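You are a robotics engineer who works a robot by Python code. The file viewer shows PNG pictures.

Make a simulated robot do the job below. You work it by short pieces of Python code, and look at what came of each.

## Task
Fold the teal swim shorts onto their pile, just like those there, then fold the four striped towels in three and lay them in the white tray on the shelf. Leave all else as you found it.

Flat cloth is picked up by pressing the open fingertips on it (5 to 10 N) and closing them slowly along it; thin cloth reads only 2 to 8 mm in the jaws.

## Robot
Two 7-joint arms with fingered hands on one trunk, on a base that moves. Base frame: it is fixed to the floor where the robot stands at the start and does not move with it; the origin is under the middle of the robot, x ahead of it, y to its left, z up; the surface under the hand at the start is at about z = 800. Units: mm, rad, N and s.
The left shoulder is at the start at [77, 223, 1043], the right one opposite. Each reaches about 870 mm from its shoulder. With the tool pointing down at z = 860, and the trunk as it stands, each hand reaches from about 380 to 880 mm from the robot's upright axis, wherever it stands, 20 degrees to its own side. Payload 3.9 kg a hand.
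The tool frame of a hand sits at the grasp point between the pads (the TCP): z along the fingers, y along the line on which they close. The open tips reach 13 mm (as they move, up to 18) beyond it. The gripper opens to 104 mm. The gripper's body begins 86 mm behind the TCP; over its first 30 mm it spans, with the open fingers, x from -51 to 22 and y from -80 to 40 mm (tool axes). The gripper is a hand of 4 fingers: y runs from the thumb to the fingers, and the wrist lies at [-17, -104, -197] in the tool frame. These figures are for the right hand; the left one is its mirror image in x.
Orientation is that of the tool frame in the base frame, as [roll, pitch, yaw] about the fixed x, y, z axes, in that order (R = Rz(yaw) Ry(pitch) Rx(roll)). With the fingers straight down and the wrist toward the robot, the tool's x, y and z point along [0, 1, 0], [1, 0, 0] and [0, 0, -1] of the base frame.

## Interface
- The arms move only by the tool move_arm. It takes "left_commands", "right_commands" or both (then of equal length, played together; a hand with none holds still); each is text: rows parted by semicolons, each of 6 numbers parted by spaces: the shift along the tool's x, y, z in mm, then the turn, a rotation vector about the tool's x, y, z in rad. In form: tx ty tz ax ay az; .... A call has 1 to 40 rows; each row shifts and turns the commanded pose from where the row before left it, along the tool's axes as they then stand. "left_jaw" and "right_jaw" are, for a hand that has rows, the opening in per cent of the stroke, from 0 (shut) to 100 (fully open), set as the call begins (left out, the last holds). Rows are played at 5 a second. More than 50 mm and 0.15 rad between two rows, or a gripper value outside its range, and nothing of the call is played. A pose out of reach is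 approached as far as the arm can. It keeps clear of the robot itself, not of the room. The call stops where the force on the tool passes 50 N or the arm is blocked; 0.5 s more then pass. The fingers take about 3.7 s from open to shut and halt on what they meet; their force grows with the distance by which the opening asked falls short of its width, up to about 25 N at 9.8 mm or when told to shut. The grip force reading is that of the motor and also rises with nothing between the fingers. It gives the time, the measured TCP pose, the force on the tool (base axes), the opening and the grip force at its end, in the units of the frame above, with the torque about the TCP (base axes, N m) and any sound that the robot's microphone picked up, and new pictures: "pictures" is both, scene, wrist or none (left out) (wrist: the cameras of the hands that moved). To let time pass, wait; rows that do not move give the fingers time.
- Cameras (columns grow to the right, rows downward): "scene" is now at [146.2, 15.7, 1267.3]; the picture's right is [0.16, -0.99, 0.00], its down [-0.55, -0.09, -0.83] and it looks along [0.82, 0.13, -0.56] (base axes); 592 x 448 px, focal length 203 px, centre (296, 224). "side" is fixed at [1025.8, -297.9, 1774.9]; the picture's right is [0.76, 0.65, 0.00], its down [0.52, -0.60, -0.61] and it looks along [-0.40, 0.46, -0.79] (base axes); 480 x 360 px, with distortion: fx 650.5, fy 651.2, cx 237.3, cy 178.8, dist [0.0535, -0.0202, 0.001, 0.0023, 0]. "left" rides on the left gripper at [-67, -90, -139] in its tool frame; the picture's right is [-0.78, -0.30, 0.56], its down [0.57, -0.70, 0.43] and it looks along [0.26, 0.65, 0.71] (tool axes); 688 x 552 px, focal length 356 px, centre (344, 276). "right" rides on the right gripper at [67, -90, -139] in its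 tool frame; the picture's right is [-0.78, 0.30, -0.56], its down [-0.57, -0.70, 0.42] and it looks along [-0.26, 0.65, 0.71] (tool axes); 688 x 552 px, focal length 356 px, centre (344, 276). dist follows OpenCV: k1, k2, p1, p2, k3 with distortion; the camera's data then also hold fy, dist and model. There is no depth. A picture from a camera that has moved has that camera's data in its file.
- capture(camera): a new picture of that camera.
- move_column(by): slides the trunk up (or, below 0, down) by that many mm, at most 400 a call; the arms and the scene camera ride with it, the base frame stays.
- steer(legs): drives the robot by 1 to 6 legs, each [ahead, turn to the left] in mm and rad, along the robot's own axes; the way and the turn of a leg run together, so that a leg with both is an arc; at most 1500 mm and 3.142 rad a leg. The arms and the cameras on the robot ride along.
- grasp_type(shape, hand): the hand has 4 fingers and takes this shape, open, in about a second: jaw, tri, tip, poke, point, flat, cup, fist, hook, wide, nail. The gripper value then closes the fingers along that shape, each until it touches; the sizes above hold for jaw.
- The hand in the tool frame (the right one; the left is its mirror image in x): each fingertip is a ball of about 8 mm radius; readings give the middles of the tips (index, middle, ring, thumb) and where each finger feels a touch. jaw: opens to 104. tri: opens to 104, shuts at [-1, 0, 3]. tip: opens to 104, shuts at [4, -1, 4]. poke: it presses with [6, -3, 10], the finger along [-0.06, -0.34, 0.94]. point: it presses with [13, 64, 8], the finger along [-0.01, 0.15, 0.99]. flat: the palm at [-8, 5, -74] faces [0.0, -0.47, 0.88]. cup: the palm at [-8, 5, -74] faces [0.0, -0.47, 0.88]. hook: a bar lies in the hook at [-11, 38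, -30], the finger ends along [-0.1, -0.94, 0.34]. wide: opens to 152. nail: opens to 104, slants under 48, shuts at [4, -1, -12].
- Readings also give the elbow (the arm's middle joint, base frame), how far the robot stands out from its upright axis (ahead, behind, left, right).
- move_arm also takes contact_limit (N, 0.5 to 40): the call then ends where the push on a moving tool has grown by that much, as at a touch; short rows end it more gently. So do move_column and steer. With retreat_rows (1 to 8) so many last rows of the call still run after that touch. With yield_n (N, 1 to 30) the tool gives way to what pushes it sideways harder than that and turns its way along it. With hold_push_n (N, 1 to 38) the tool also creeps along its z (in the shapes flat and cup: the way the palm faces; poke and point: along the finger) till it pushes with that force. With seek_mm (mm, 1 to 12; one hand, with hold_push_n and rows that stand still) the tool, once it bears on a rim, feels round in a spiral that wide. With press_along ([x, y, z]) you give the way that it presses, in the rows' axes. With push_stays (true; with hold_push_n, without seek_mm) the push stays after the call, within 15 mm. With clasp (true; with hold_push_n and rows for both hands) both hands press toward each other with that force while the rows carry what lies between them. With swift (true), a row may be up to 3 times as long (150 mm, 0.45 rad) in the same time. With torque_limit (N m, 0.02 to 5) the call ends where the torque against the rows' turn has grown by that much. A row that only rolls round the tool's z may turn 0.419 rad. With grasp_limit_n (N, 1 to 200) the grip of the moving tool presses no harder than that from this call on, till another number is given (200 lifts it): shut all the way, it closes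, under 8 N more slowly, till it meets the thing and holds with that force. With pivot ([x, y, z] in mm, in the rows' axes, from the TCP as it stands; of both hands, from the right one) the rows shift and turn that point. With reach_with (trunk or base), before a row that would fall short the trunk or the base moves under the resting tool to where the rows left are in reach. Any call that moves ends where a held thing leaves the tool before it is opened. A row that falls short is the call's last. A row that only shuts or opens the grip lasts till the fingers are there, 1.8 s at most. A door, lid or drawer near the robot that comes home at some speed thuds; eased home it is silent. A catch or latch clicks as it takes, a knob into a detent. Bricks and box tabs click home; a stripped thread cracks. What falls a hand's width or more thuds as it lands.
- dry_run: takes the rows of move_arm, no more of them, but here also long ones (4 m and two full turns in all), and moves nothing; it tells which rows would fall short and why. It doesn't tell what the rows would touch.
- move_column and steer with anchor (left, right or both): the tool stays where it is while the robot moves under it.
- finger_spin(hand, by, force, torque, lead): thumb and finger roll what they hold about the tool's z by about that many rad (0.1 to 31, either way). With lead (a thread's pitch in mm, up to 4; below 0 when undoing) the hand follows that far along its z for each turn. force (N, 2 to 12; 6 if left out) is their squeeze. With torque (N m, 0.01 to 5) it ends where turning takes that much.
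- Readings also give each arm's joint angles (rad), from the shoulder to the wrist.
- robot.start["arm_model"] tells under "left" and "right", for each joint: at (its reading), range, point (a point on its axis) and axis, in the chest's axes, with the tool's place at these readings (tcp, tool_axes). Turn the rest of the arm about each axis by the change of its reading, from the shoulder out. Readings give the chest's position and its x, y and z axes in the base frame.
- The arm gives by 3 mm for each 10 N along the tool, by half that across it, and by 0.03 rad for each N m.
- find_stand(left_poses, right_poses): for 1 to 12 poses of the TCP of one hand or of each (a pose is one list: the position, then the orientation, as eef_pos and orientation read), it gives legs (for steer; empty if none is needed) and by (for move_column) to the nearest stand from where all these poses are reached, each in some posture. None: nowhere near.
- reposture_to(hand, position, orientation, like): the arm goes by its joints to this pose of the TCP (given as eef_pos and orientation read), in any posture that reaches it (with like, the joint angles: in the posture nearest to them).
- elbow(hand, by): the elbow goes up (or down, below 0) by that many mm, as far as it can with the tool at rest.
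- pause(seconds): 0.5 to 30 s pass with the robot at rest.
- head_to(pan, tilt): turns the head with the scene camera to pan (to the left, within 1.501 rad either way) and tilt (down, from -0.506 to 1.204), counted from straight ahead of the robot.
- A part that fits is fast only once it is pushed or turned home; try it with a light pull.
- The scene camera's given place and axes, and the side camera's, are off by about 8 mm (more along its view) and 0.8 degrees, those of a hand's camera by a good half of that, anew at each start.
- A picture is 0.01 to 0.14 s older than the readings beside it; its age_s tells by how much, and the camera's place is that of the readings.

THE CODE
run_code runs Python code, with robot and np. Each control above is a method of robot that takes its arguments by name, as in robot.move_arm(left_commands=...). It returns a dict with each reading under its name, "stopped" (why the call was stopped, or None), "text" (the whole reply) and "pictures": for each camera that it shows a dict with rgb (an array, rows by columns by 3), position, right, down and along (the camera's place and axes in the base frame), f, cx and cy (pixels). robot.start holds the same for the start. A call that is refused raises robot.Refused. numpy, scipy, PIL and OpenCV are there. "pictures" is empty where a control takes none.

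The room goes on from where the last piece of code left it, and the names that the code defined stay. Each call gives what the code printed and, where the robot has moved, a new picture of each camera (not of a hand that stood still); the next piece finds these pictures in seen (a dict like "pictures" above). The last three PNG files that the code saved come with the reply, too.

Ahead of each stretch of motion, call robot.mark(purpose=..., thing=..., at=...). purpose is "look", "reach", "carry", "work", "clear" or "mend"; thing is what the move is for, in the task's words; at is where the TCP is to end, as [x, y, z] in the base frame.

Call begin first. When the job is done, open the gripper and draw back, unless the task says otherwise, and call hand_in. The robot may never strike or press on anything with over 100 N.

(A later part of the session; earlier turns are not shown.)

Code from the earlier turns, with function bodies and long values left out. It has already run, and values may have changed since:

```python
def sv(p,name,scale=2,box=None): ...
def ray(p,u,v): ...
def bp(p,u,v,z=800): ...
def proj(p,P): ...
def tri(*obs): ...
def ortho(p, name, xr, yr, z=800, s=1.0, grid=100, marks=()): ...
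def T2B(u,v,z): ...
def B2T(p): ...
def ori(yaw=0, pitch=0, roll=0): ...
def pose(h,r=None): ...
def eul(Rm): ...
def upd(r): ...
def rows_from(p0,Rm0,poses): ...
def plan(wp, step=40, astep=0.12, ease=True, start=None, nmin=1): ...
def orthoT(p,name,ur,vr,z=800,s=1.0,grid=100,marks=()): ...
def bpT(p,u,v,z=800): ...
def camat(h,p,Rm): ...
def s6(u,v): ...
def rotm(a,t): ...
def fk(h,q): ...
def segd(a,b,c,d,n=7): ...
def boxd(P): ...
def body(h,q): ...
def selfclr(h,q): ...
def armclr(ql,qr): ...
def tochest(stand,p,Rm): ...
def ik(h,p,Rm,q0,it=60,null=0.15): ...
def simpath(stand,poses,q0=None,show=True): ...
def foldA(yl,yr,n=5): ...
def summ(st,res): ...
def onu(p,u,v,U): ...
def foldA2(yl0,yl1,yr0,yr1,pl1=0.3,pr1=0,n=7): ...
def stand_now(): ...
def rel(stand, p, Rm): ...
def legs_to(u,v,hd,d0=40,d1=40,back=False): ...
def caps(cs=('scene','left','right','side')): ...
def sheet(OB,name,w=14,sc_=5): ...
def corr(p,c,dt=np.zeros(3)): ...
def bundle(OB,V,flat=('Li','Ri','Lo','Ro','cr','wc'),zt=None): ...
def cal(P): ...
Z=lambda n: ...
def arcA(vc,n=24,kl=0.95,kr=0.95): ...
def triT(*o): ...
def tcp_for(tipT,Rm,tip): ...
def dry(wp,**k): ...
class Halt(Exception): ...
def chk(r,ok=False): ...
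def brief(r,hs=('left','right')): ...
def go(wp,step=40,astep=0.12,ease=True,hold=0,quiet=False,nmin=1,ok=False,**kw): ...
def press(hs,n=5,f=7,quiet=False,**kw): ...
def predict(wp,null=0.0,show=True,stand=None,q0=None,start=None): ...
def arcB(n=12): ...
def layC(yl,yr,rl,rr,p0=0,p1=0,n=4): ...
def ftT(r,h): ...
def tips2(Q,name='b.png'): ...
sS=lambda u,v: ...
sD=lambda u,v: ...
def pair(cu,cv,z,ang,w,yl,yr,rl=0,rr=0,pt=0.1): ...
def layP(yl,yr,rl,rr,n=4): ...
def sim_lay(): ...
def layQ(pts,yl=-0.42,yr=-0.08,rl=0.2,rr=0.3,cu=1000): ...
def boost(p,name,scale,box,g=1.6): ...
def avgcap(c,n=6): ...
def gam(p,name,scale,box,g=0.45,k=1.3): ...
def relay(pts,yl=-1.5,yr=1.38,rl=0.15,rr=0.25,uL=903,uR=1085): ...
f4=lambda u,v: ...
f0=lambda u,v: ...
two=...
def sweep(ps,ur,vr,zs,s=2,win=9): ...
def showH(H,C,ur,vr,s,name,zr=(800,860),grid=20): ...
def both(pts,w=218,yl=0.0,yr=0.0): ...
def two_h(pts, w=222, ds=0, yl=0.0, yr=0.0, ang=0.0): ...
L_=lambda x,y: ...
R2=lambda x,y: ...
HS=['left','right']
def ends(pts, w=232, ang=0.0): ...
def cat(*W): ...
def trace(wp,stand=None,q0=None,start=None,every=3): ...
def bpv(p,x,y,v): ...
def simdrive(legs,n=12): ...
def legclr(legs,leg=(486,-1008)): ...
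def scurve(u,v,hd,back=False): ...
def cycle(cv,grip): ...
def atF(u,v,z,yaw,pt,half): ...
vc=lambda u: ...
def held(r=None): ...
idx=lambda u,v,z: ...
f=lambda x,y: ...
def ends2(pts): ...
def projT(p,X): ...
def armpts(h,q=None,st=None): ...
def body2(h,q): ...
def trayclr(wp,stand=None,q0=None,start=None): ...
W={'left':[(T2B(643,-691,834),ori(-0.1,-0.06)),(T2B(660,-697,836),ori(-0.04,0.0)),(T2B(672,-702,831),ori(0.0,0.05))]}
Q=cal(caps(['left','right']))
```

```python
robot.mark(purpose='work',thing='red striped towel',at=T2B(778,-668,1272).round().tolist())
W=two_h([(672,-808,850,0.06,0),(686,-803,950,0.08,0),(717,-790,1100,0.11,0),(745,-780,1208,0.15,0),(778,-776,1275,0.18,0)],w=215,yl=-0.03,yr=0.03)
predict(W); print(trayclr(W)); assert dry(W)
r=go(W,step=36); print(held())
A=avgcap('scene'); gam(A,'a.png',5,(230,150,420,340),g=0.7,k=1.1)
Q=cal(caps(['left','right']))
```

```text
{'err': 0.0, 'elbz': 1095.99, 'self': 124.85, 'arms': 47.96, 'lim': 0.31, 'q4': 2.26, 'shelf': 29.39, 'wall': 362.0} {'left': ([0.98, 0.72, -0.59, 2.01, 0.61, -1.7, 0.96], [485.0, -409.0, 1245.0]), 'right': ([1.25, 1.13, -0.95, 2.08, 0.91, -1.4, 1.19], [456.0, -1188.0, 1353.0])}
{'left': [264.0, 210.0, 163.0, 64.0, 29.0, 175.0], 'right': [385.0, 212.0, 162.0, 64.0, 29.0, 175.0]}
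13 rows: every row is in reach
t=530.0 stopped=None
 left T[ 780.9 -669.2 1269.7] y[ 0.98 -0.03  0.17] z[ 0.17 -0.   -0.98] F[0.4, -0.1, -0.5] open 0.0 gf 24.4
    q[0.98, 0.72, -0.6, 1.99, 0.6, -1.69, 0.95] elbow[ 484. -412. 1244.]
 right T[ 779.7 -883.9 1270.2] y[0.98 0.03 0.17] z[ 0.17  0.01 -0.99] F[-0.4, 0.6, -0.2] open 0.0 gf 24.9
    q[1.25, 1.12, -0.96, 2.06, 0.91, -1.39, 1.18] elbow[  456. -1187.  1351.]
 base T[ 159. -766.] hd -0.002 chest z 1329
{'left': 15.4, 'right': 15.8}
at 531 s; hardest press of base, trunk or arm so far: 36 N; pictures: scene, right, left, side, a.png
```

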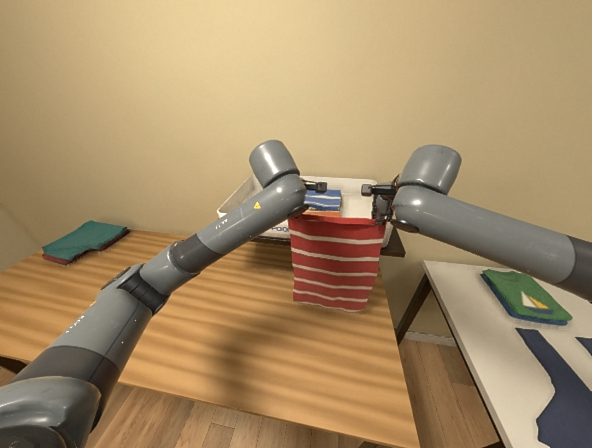

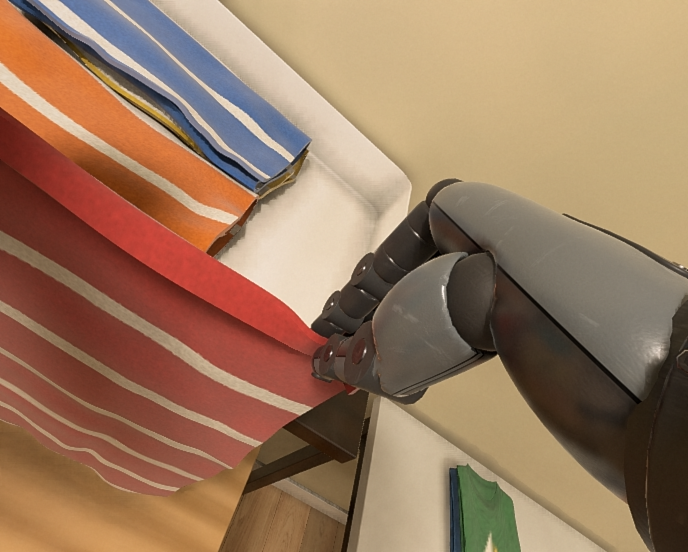

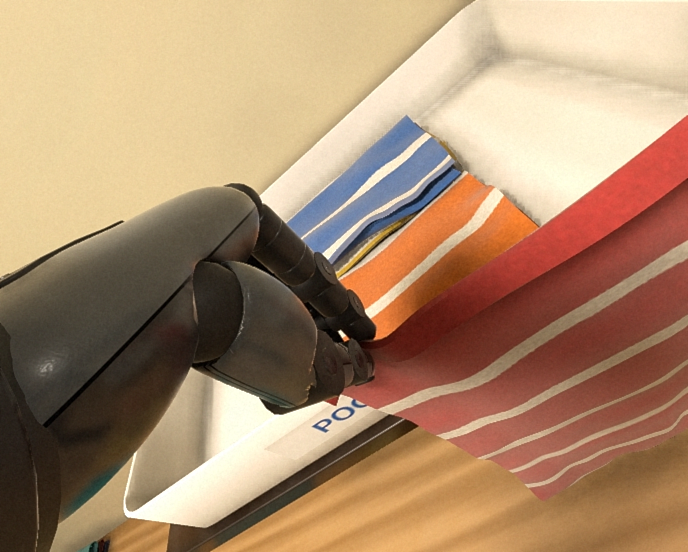

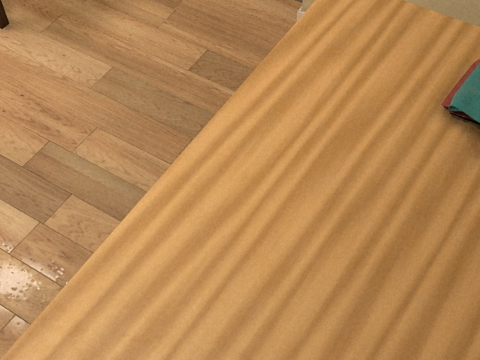

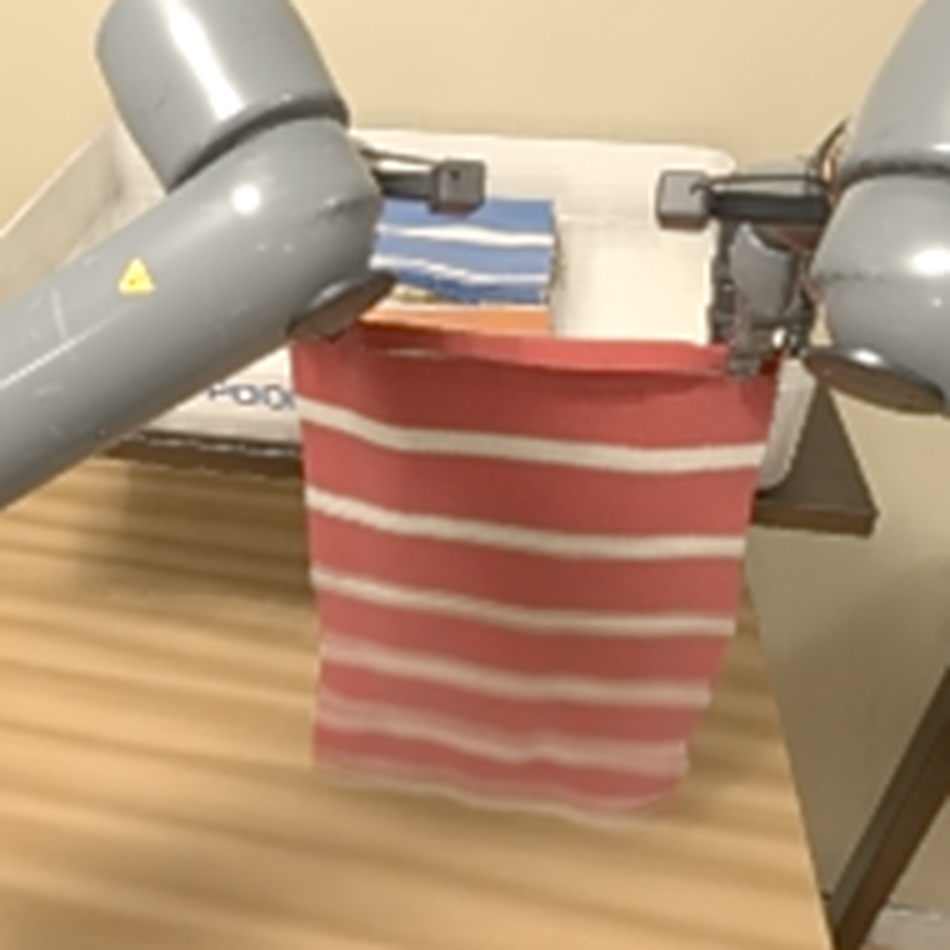

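```python
A=avgcap('scene',3); Q=cal(caps(['left','right','scene'])); gam(Q['scene'],'c.png',9,(280,250,390,330),g=0.7,k=1.1)
gam(Q['left'],'a.png',4,(370,330,688,520),g=0.7,k=1.2); gam(Q['right'],'b.png',4,(0,330,330,520),g=0.7,k=1.3)
```

```text
at 535 s; hardest press of base, trunk or arm so far: 36 N; pictures: c.png, a.png, b.png
```

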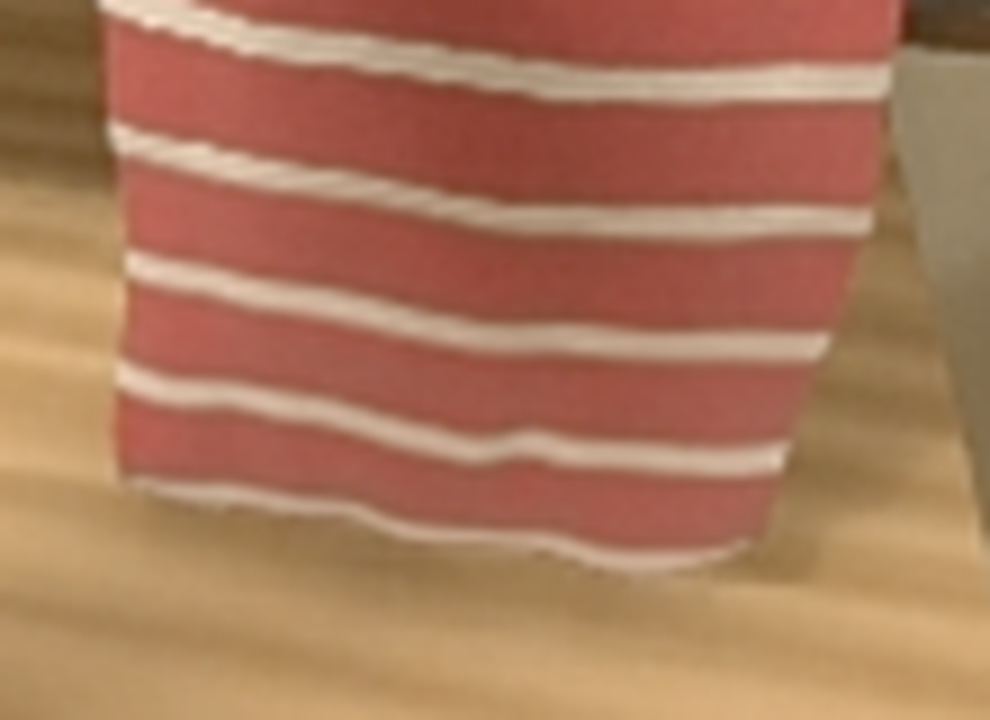

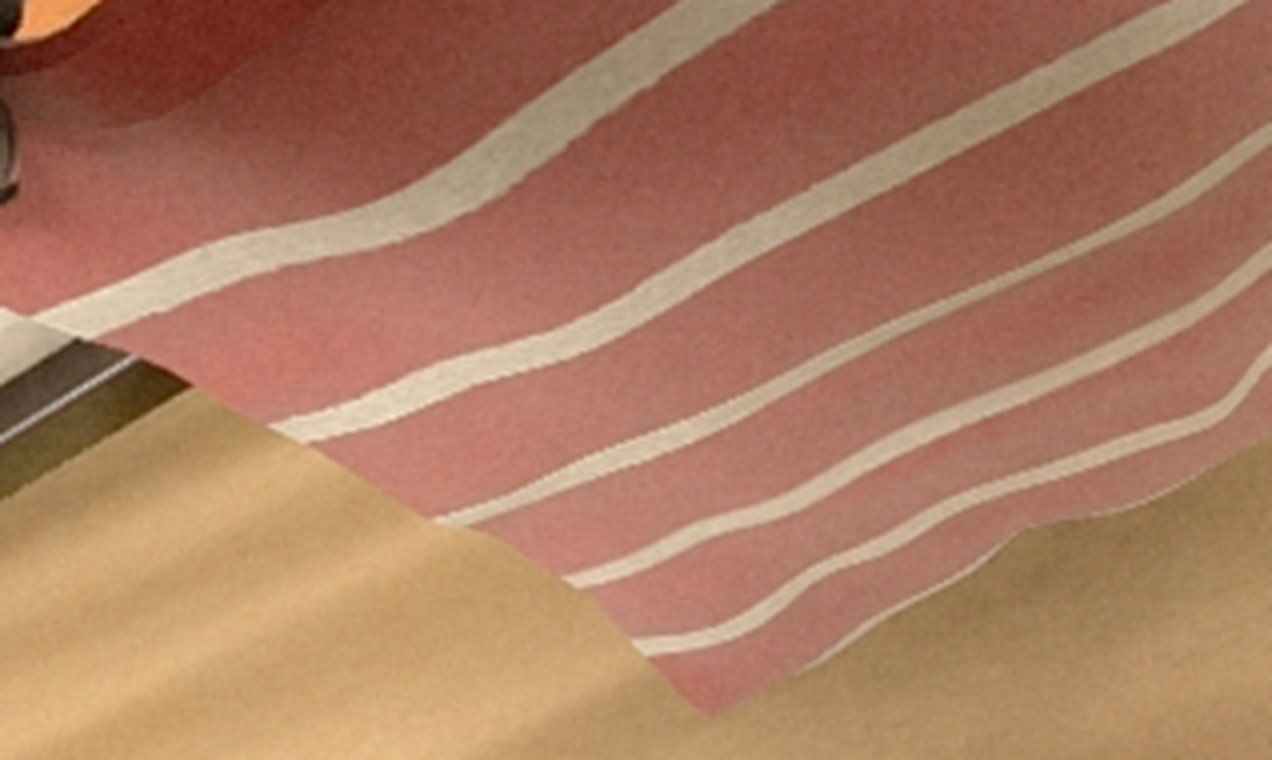

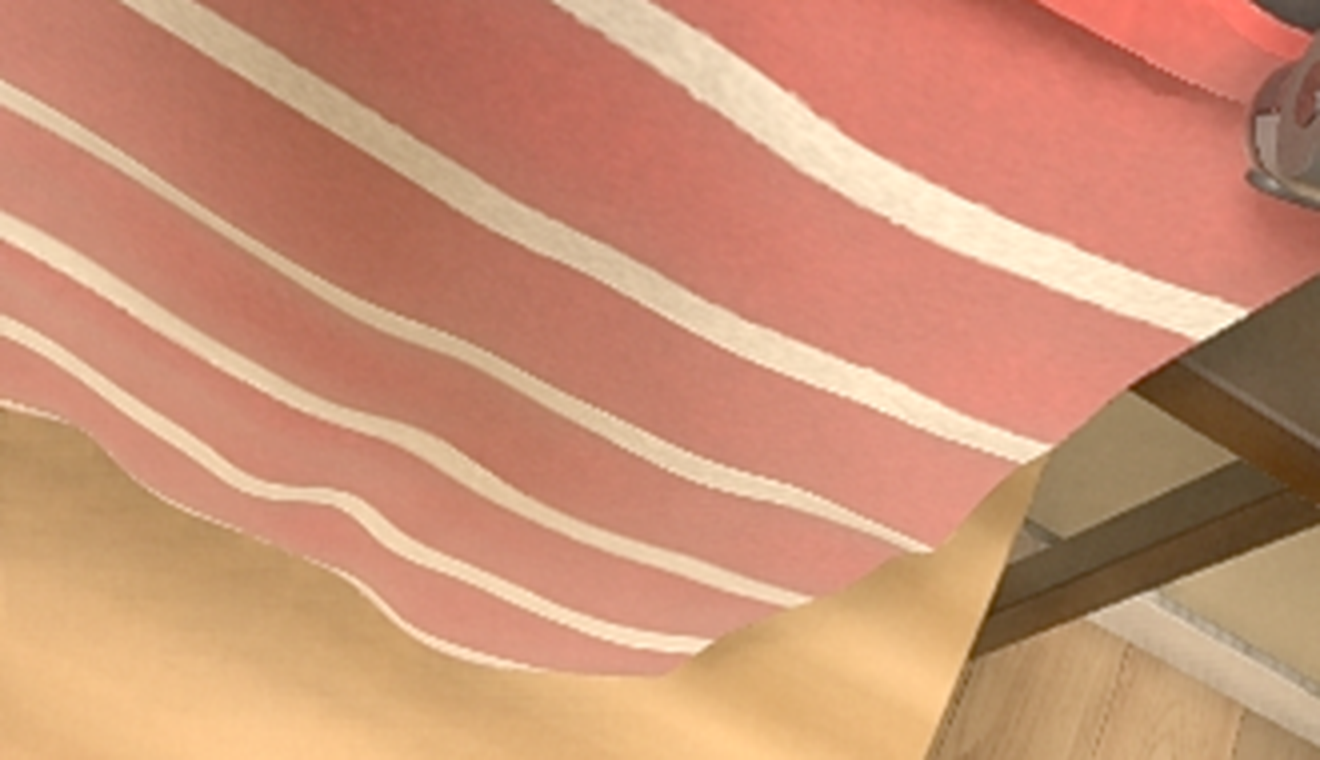

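```python
robot.mark(purpose='work',thing='red striped towel',at=T2B(508,-668,992).round().tolist())
W=two_h([(778,-776,1232,0.13,0),(735,-776,1170,0.04,0),(640,-776,1070,-0.07,0),(576,-776,994,-0.17,0)],w=215,yl=-0.03,yr=0.03)
predict(W); assert dry(W)
r=go(W,step=34,quiet=True)
r=chk(robot.steer(legs=[[-68,0]])); brief(r); print(held())
Q=cal(caps(['left','right','scene'])); two(Q,(560,860),(-960,-600),804,'b.png',s=2,grid=20)
```

```text
{'err': 0.0, 'elbz': 1135.0, 'self': 126.56, 'arms': 48.97, 'lim': 0.32, 'q4': 2.44, 'shelf': 25.73, 'wall': 359.95} {'left': ([0.32, 0.82, -0.92, 2.37, 0.3, -1.6, 1.19], [336.0, -353.0, 1135.0]), 'right': ([0.74, 1.18, -1.3, 2.44, 0.49, -1.34, 1.51], [386.0, -1227.0, 1254.0])}
10 rows: every row is in reach
t=539.0 stopped=None
 left T[ 508.7 -669.5  994.4] y[ 0.99 -0.03 -0.17] z[-0.17  0.   -0.99] F[1.4, -0.1, -0.3] open 0.0 gf 25.4
    q[0.32, 0.83, -0.92, 2.37, 0.31, -1.6, 1.19] elbow[ 267. -354. 1135.]
 right T[ 509.4 -883.7  993.3] y[ 0.98  0.03 -0.17] z[-0.17 -0.   -0.99] F[0.2, 0.1, -0.3] open 0.0 gf 24.8
    q[0.74, 1.18, -1.3, 2.44, 0.49, -1.34, 1.51] elbow[  319. -1228.  1253.]
 base T[  91. -769.] hd -0.004 chest z 1329
{'left': 15.4, 'right': 15.8}
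at 540 s; hardest press of base, trunk or arm so far: 36 N; pictures: scene, right, left, side, b.png
```

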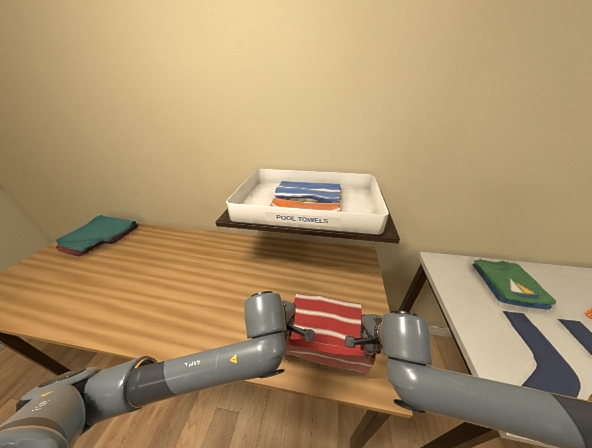

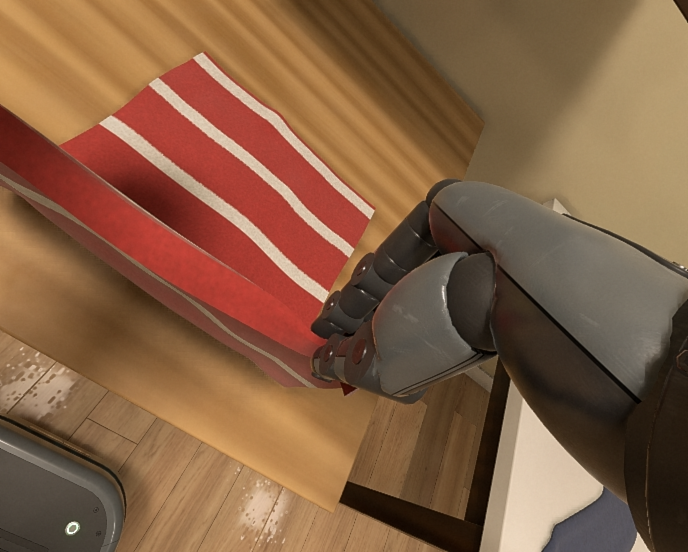

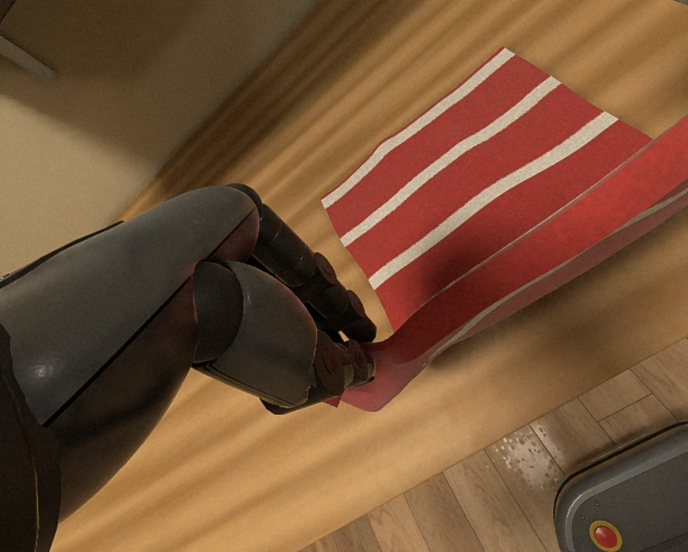

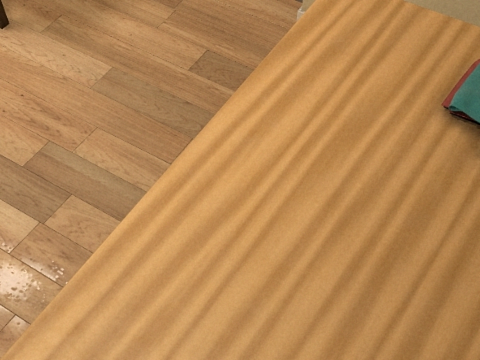

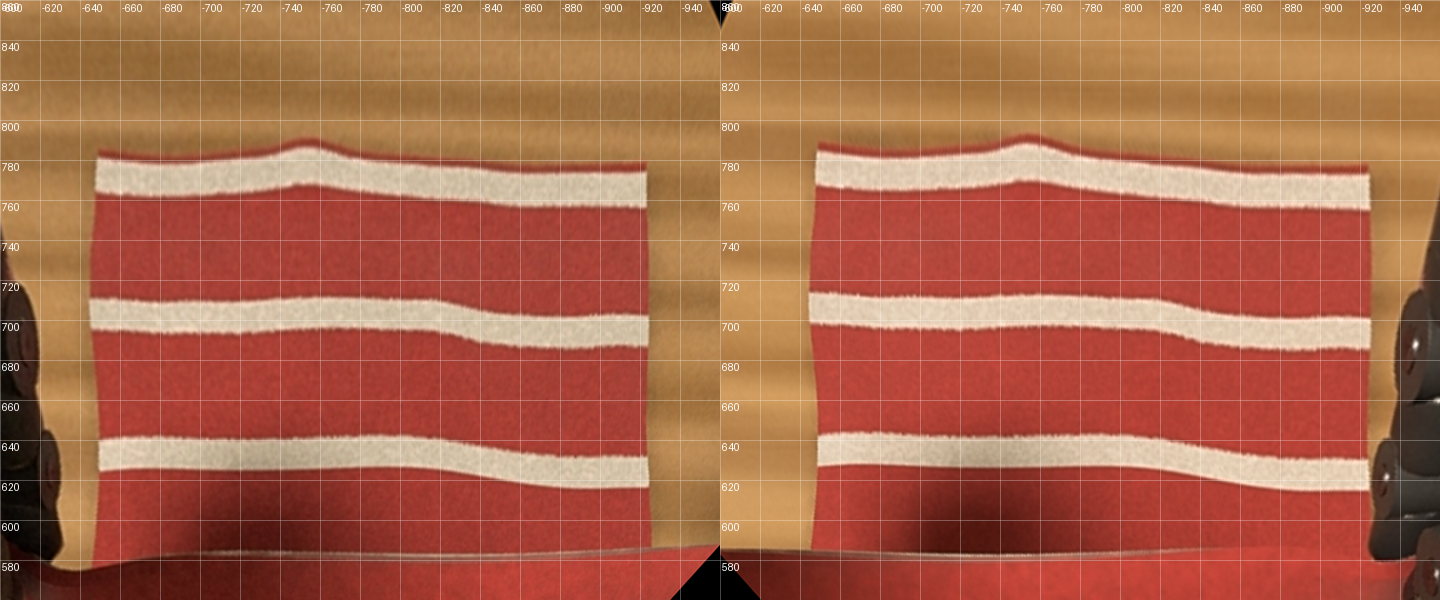

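```python
robot.mark(purpose='work',thing='red striped towel',at=T2B(592,-680,833).round().tolist())
W=two_h([(501,-782,957,-.25,0),(503,-785,925,-.3,0),(536,-786,902,-.4,0),(568,-786,870,-.5,0),(588,-787,846,-.55,0),(589,-787,833,-.55,0)],w=215,ang=-0.03,yl=-0.02,yr=0.02)
predict(W); assert dry(W)
r=go(W,step=24); print(held())
Q=cal(caps(['left','right','scene'])); two(Q,(440,820),(-960,-620),808,'b.png',s=2,grid=20)
orthoT(Q['scene'],'a.png',(420,820),(-980,-600),z=810,s=2.5,grid=20)
```

```text
{'err': 0.0, 'elbz': 1120.16, 'self': 114.08, 'arms': 45.19, 'lim': 0.44, 'q4': 2.41, 'shelf': 144.4, 'wall': 515.39} {'left': ([0.57, 0.52, -0.98, 1.52, 0.69, -1.37, 0.9], [342.0, -443.0, 1120.0]), 'right': ([0.82, 0.77, -1.37, 1.62, 0.95, -1.14, 1.13], [377.0, -1146.0, 1194.0])}
7 rows: every row is in reach
t=542.2 stopped=None
 left T[ 591.4 -679.9  833. ] y[ 0.85 -0.05 -0.52] z[-0.52  0.02 -0.85] F[1.2, -0.5, -0.3] open 0.0 gf 24.9
    q[0.56, 0.5, -0.97, 1.51, 0.67, -1.37, 0.88] elbow[ 338. -444. 1117.]
 right T[ 585.1 -894.4  833.8] y[ 0.85 -0.01 -0.52] z[-0.52  0.   -0.85] F[-0.1, 0.2, 0.2] open 0.0 gf 24.5
    q[0.81, 0.78, -1.35, 1.63, 0.94, -1.14, 1.12] elbow[  375. -1146.  1193.]
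 base T[  92. -769.] hd -0.004 chest z 1329
{'left': 16.1, 'right': 15.8}
at 542 s; hardest press of base, trunk or arm so far: 36 N; pictures: scene, right, left, side, b.png, a.png
```

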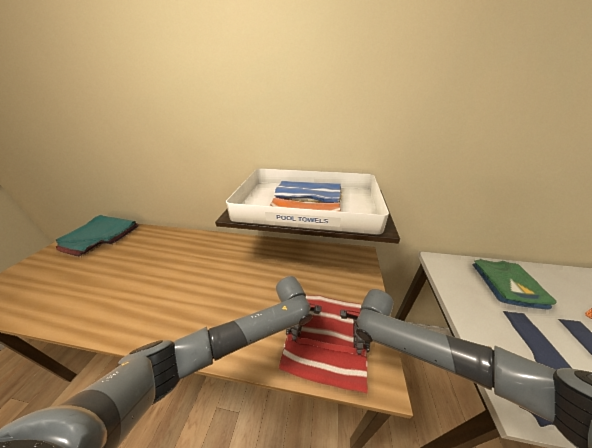

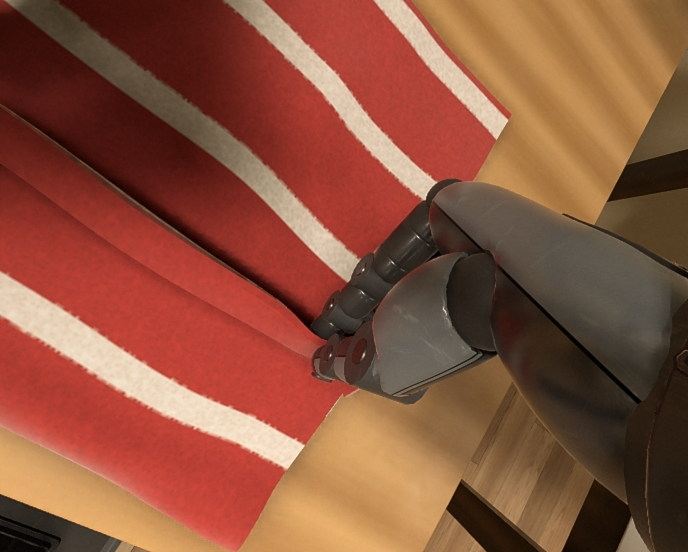

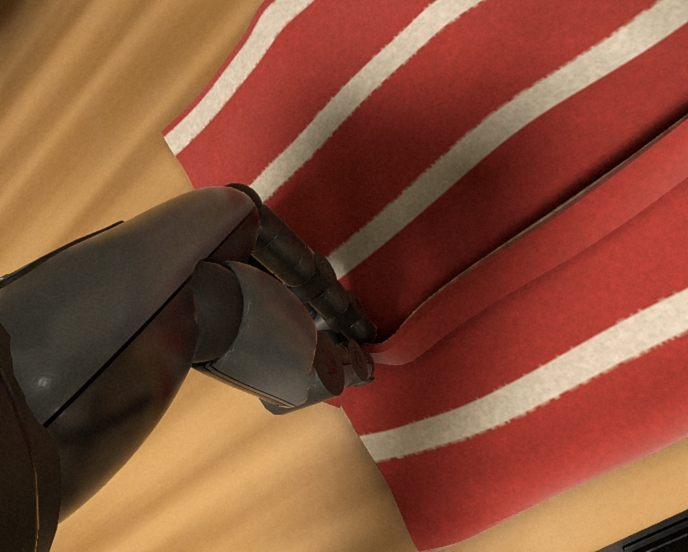

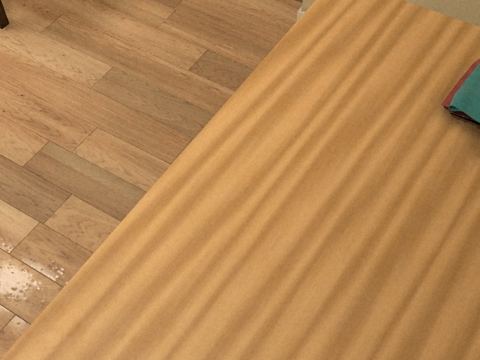

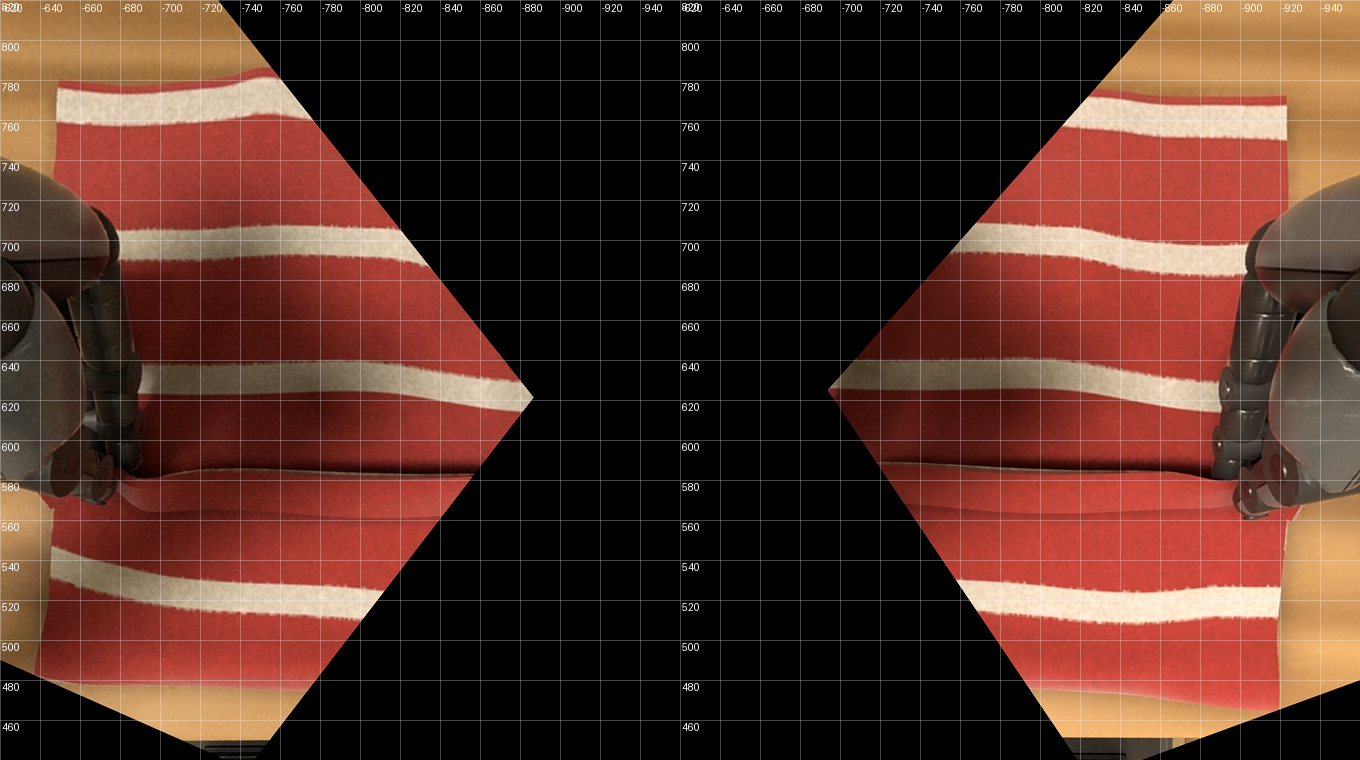

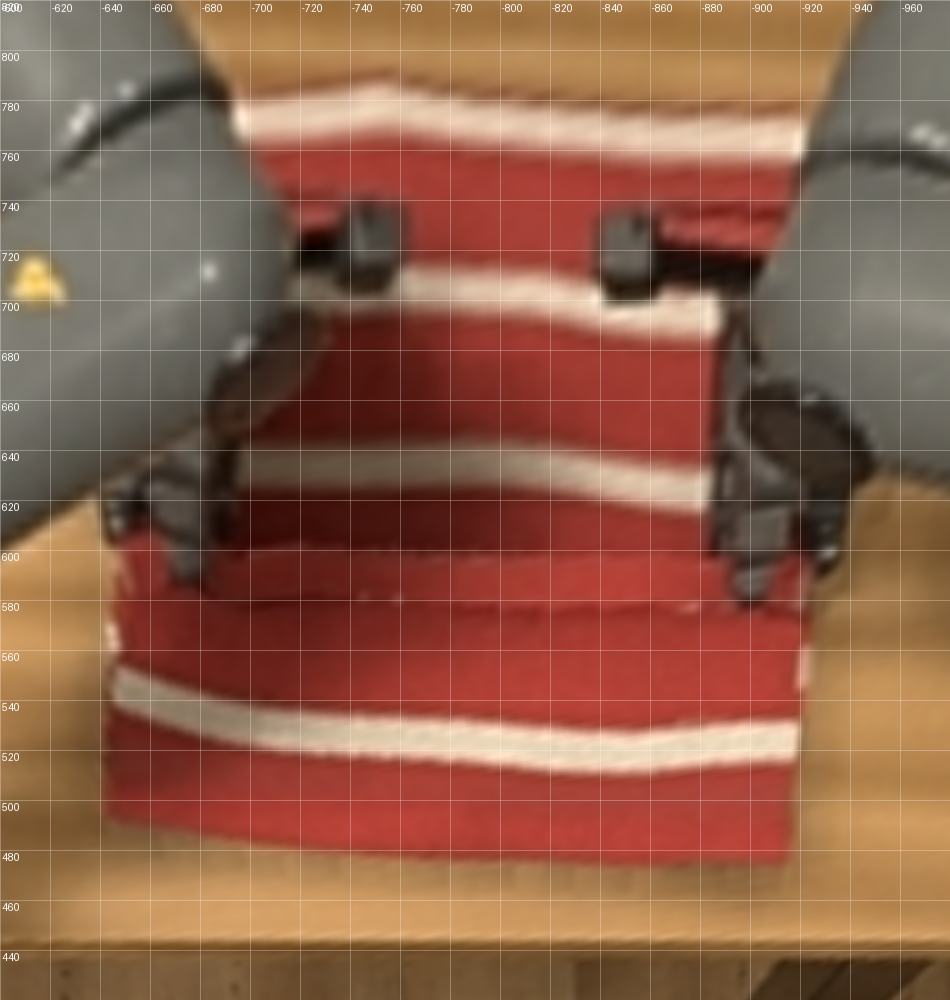

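```python
robot.mark(purpose='reach',thing='red striped towel',at=T2B(767,-677,822).round().tolist())
r=go(two_h([(595,-787,834,-.55,0)],w=215,ang=-0.03,yl=-0.02,yr=0.02),hold=3,ease=False,left_jaw=22,right_jaw=22,ok=True,quiet=True)
W=two_h([(632,-787,841,-.52,0),(700,-786,858,-.3,0),(763,-786,838,-.06,0)],w=217,ang=-0.03)
predict(W); assert dry(W)
r=go(W,step=26,left_jaw=35,right_jaw=35)
Q=cal(caps(['left','right','scene'])); two(Q,(680,820),(-960,-610),804,'b.png',s=2.3,grid=10)
orthoT(Q['scene'],'a.png',(420,820),(-980,-600),z=810,s=2.5,grid=20)
```

```text
{'err': 0.0, 'elbz': 1123.32, 'self': 93.34, 'arms': 46.01, 'lim': 0.65, 'q4': 1.54, 'shelf': 82.81, 'wall': 373.75} {'left': ([0.72, 0.36, -1.01, 1.05, 0.36, -0.86, 0.96], [380.0, -494.0, 1135.0]), 'right': ([0.87, 0.56, -1.37, 1.16, 0.51, -0.79, 1.25], [400.0, -1088.0, 1178.0])}
6 rows: every row is in reach
t=545.7 stopped=None
 left T[ 765.8 -677.7  838.4] y[ 1.   -0.03 -0.06] z[-0.06  0.   -1.  ] F[0.6, 0.0, -0.2] open 35.8 gf 0.1
    q[0.73, 0.36, -1.01, 1.04, 0.36, -0.86, 0.96] elbow[ 380. -494. 1136.]
 right T[ 759.6 -895.4  839.2] y[ 1.   -0.03 -0.06] z[-0.06 -0.   -1.  ] F[-0.2, -0.1, 0.2] open 35.6 gf 0.1
    q[0.87, 0.57, -1.36, 1.17, 0.51, -0.79, 1.25] elbow[  399. -1088.  1178.]
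 base T[  92. -769.] hd -0.004 chest z 1329
at 546 s; hardest press of base, trunk or arm so far: 36 N; pictures: scene, right, left, side, b.png, a.png
```

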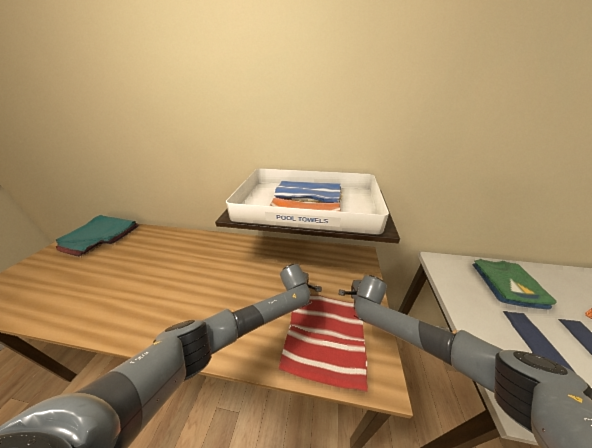

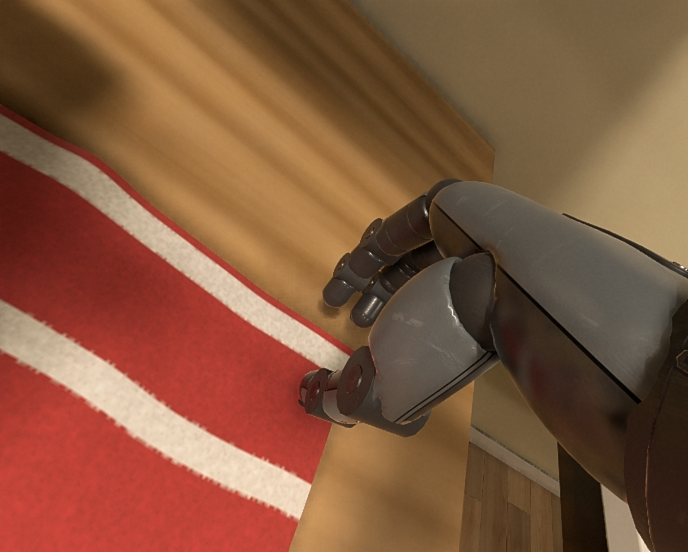

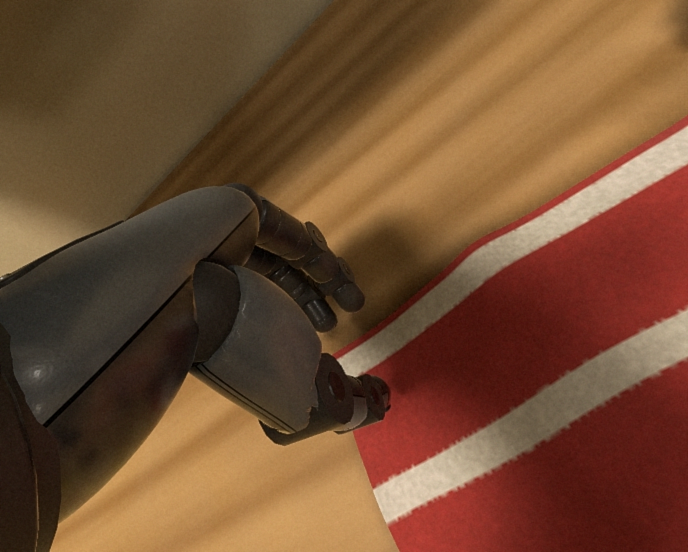

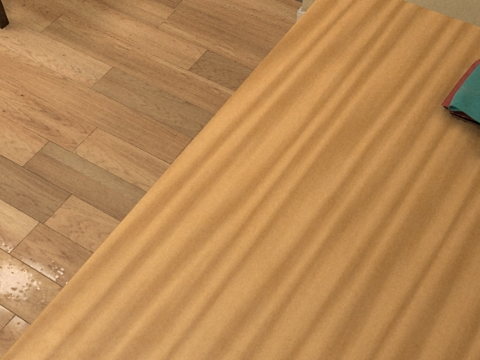

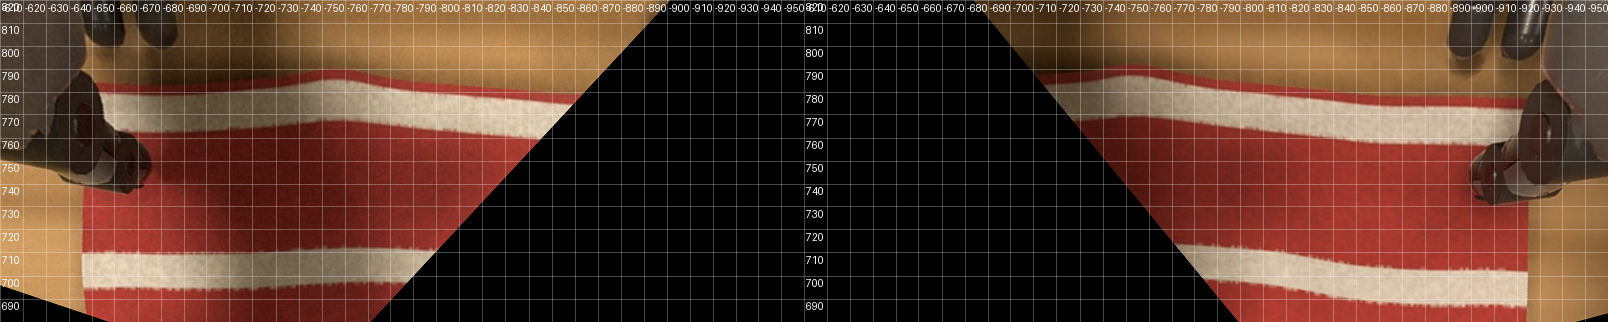

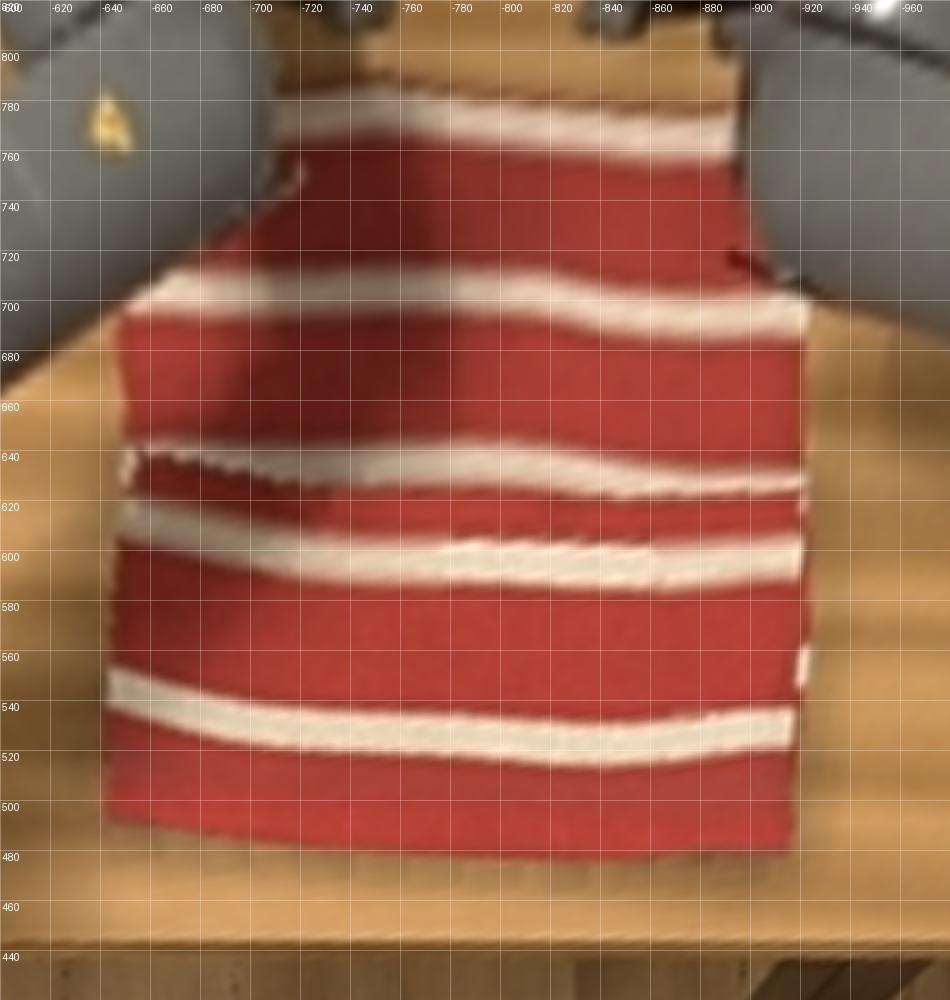

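```python
W={'left':[(T2B(766.5,-677,822),ori(-0.02,-0.06))],'right':[(T2B(761,-895,822),ori(-0.02,-0.06))]}
r=go(W,step=12,quiet=True)
r=press(HS,5,7,quiet=True)
r=press(HS,8,7,left_jaw=0,right_jaw=0); print(held())
Q=cal(caps(['left','right'])); tips2(Q,'b.png')
A=avgcap('scene'); orthoT(A,'a.png',(420,820),(-980,-600),z=810,s=2.5,grid=20)
```

```text
t=552.4 stopped=None
 left T[ 765.7 -677.9  814.8] y[ 1.   -0.02 -0.05] z[-0.05  0.   -1.  ] F[0.0, 0.2, 7.4] open 0.0 gf 25.1
    q[0.73, 0.3, -1.03, 0.92, 0.33, -0.78, 0.98] elbow[ 380. -511. 1131.]
 right T[ 759.3 -894.   815.2] y[ 1.   -0.02 -0.06] z[-0.06  0.   -1.  ] F[-1.1, 0.6, 6.5] open 0.0 gf 25.4
    q[0.85, 0.5, -1.36, 1.05, 0.5, -0.72, 1.23] elbow[  397. -1073.  1167.]
 base T[  92. -769.] hd -0.004 chest z 1329
   left_mean force : [-0.28, -0.39, 6.9]
   left_touch : [None, [9.4, -0.3, 13.4], None, None]
   right_mean force : [-1.43, 0.59, 6.9]
{'left': 17.1, 'right': 17.2}
at 552 s; hardest press of base, trunk or arm so far: 36 N; pictures: scene, right, left, side, b.png, a.png
```

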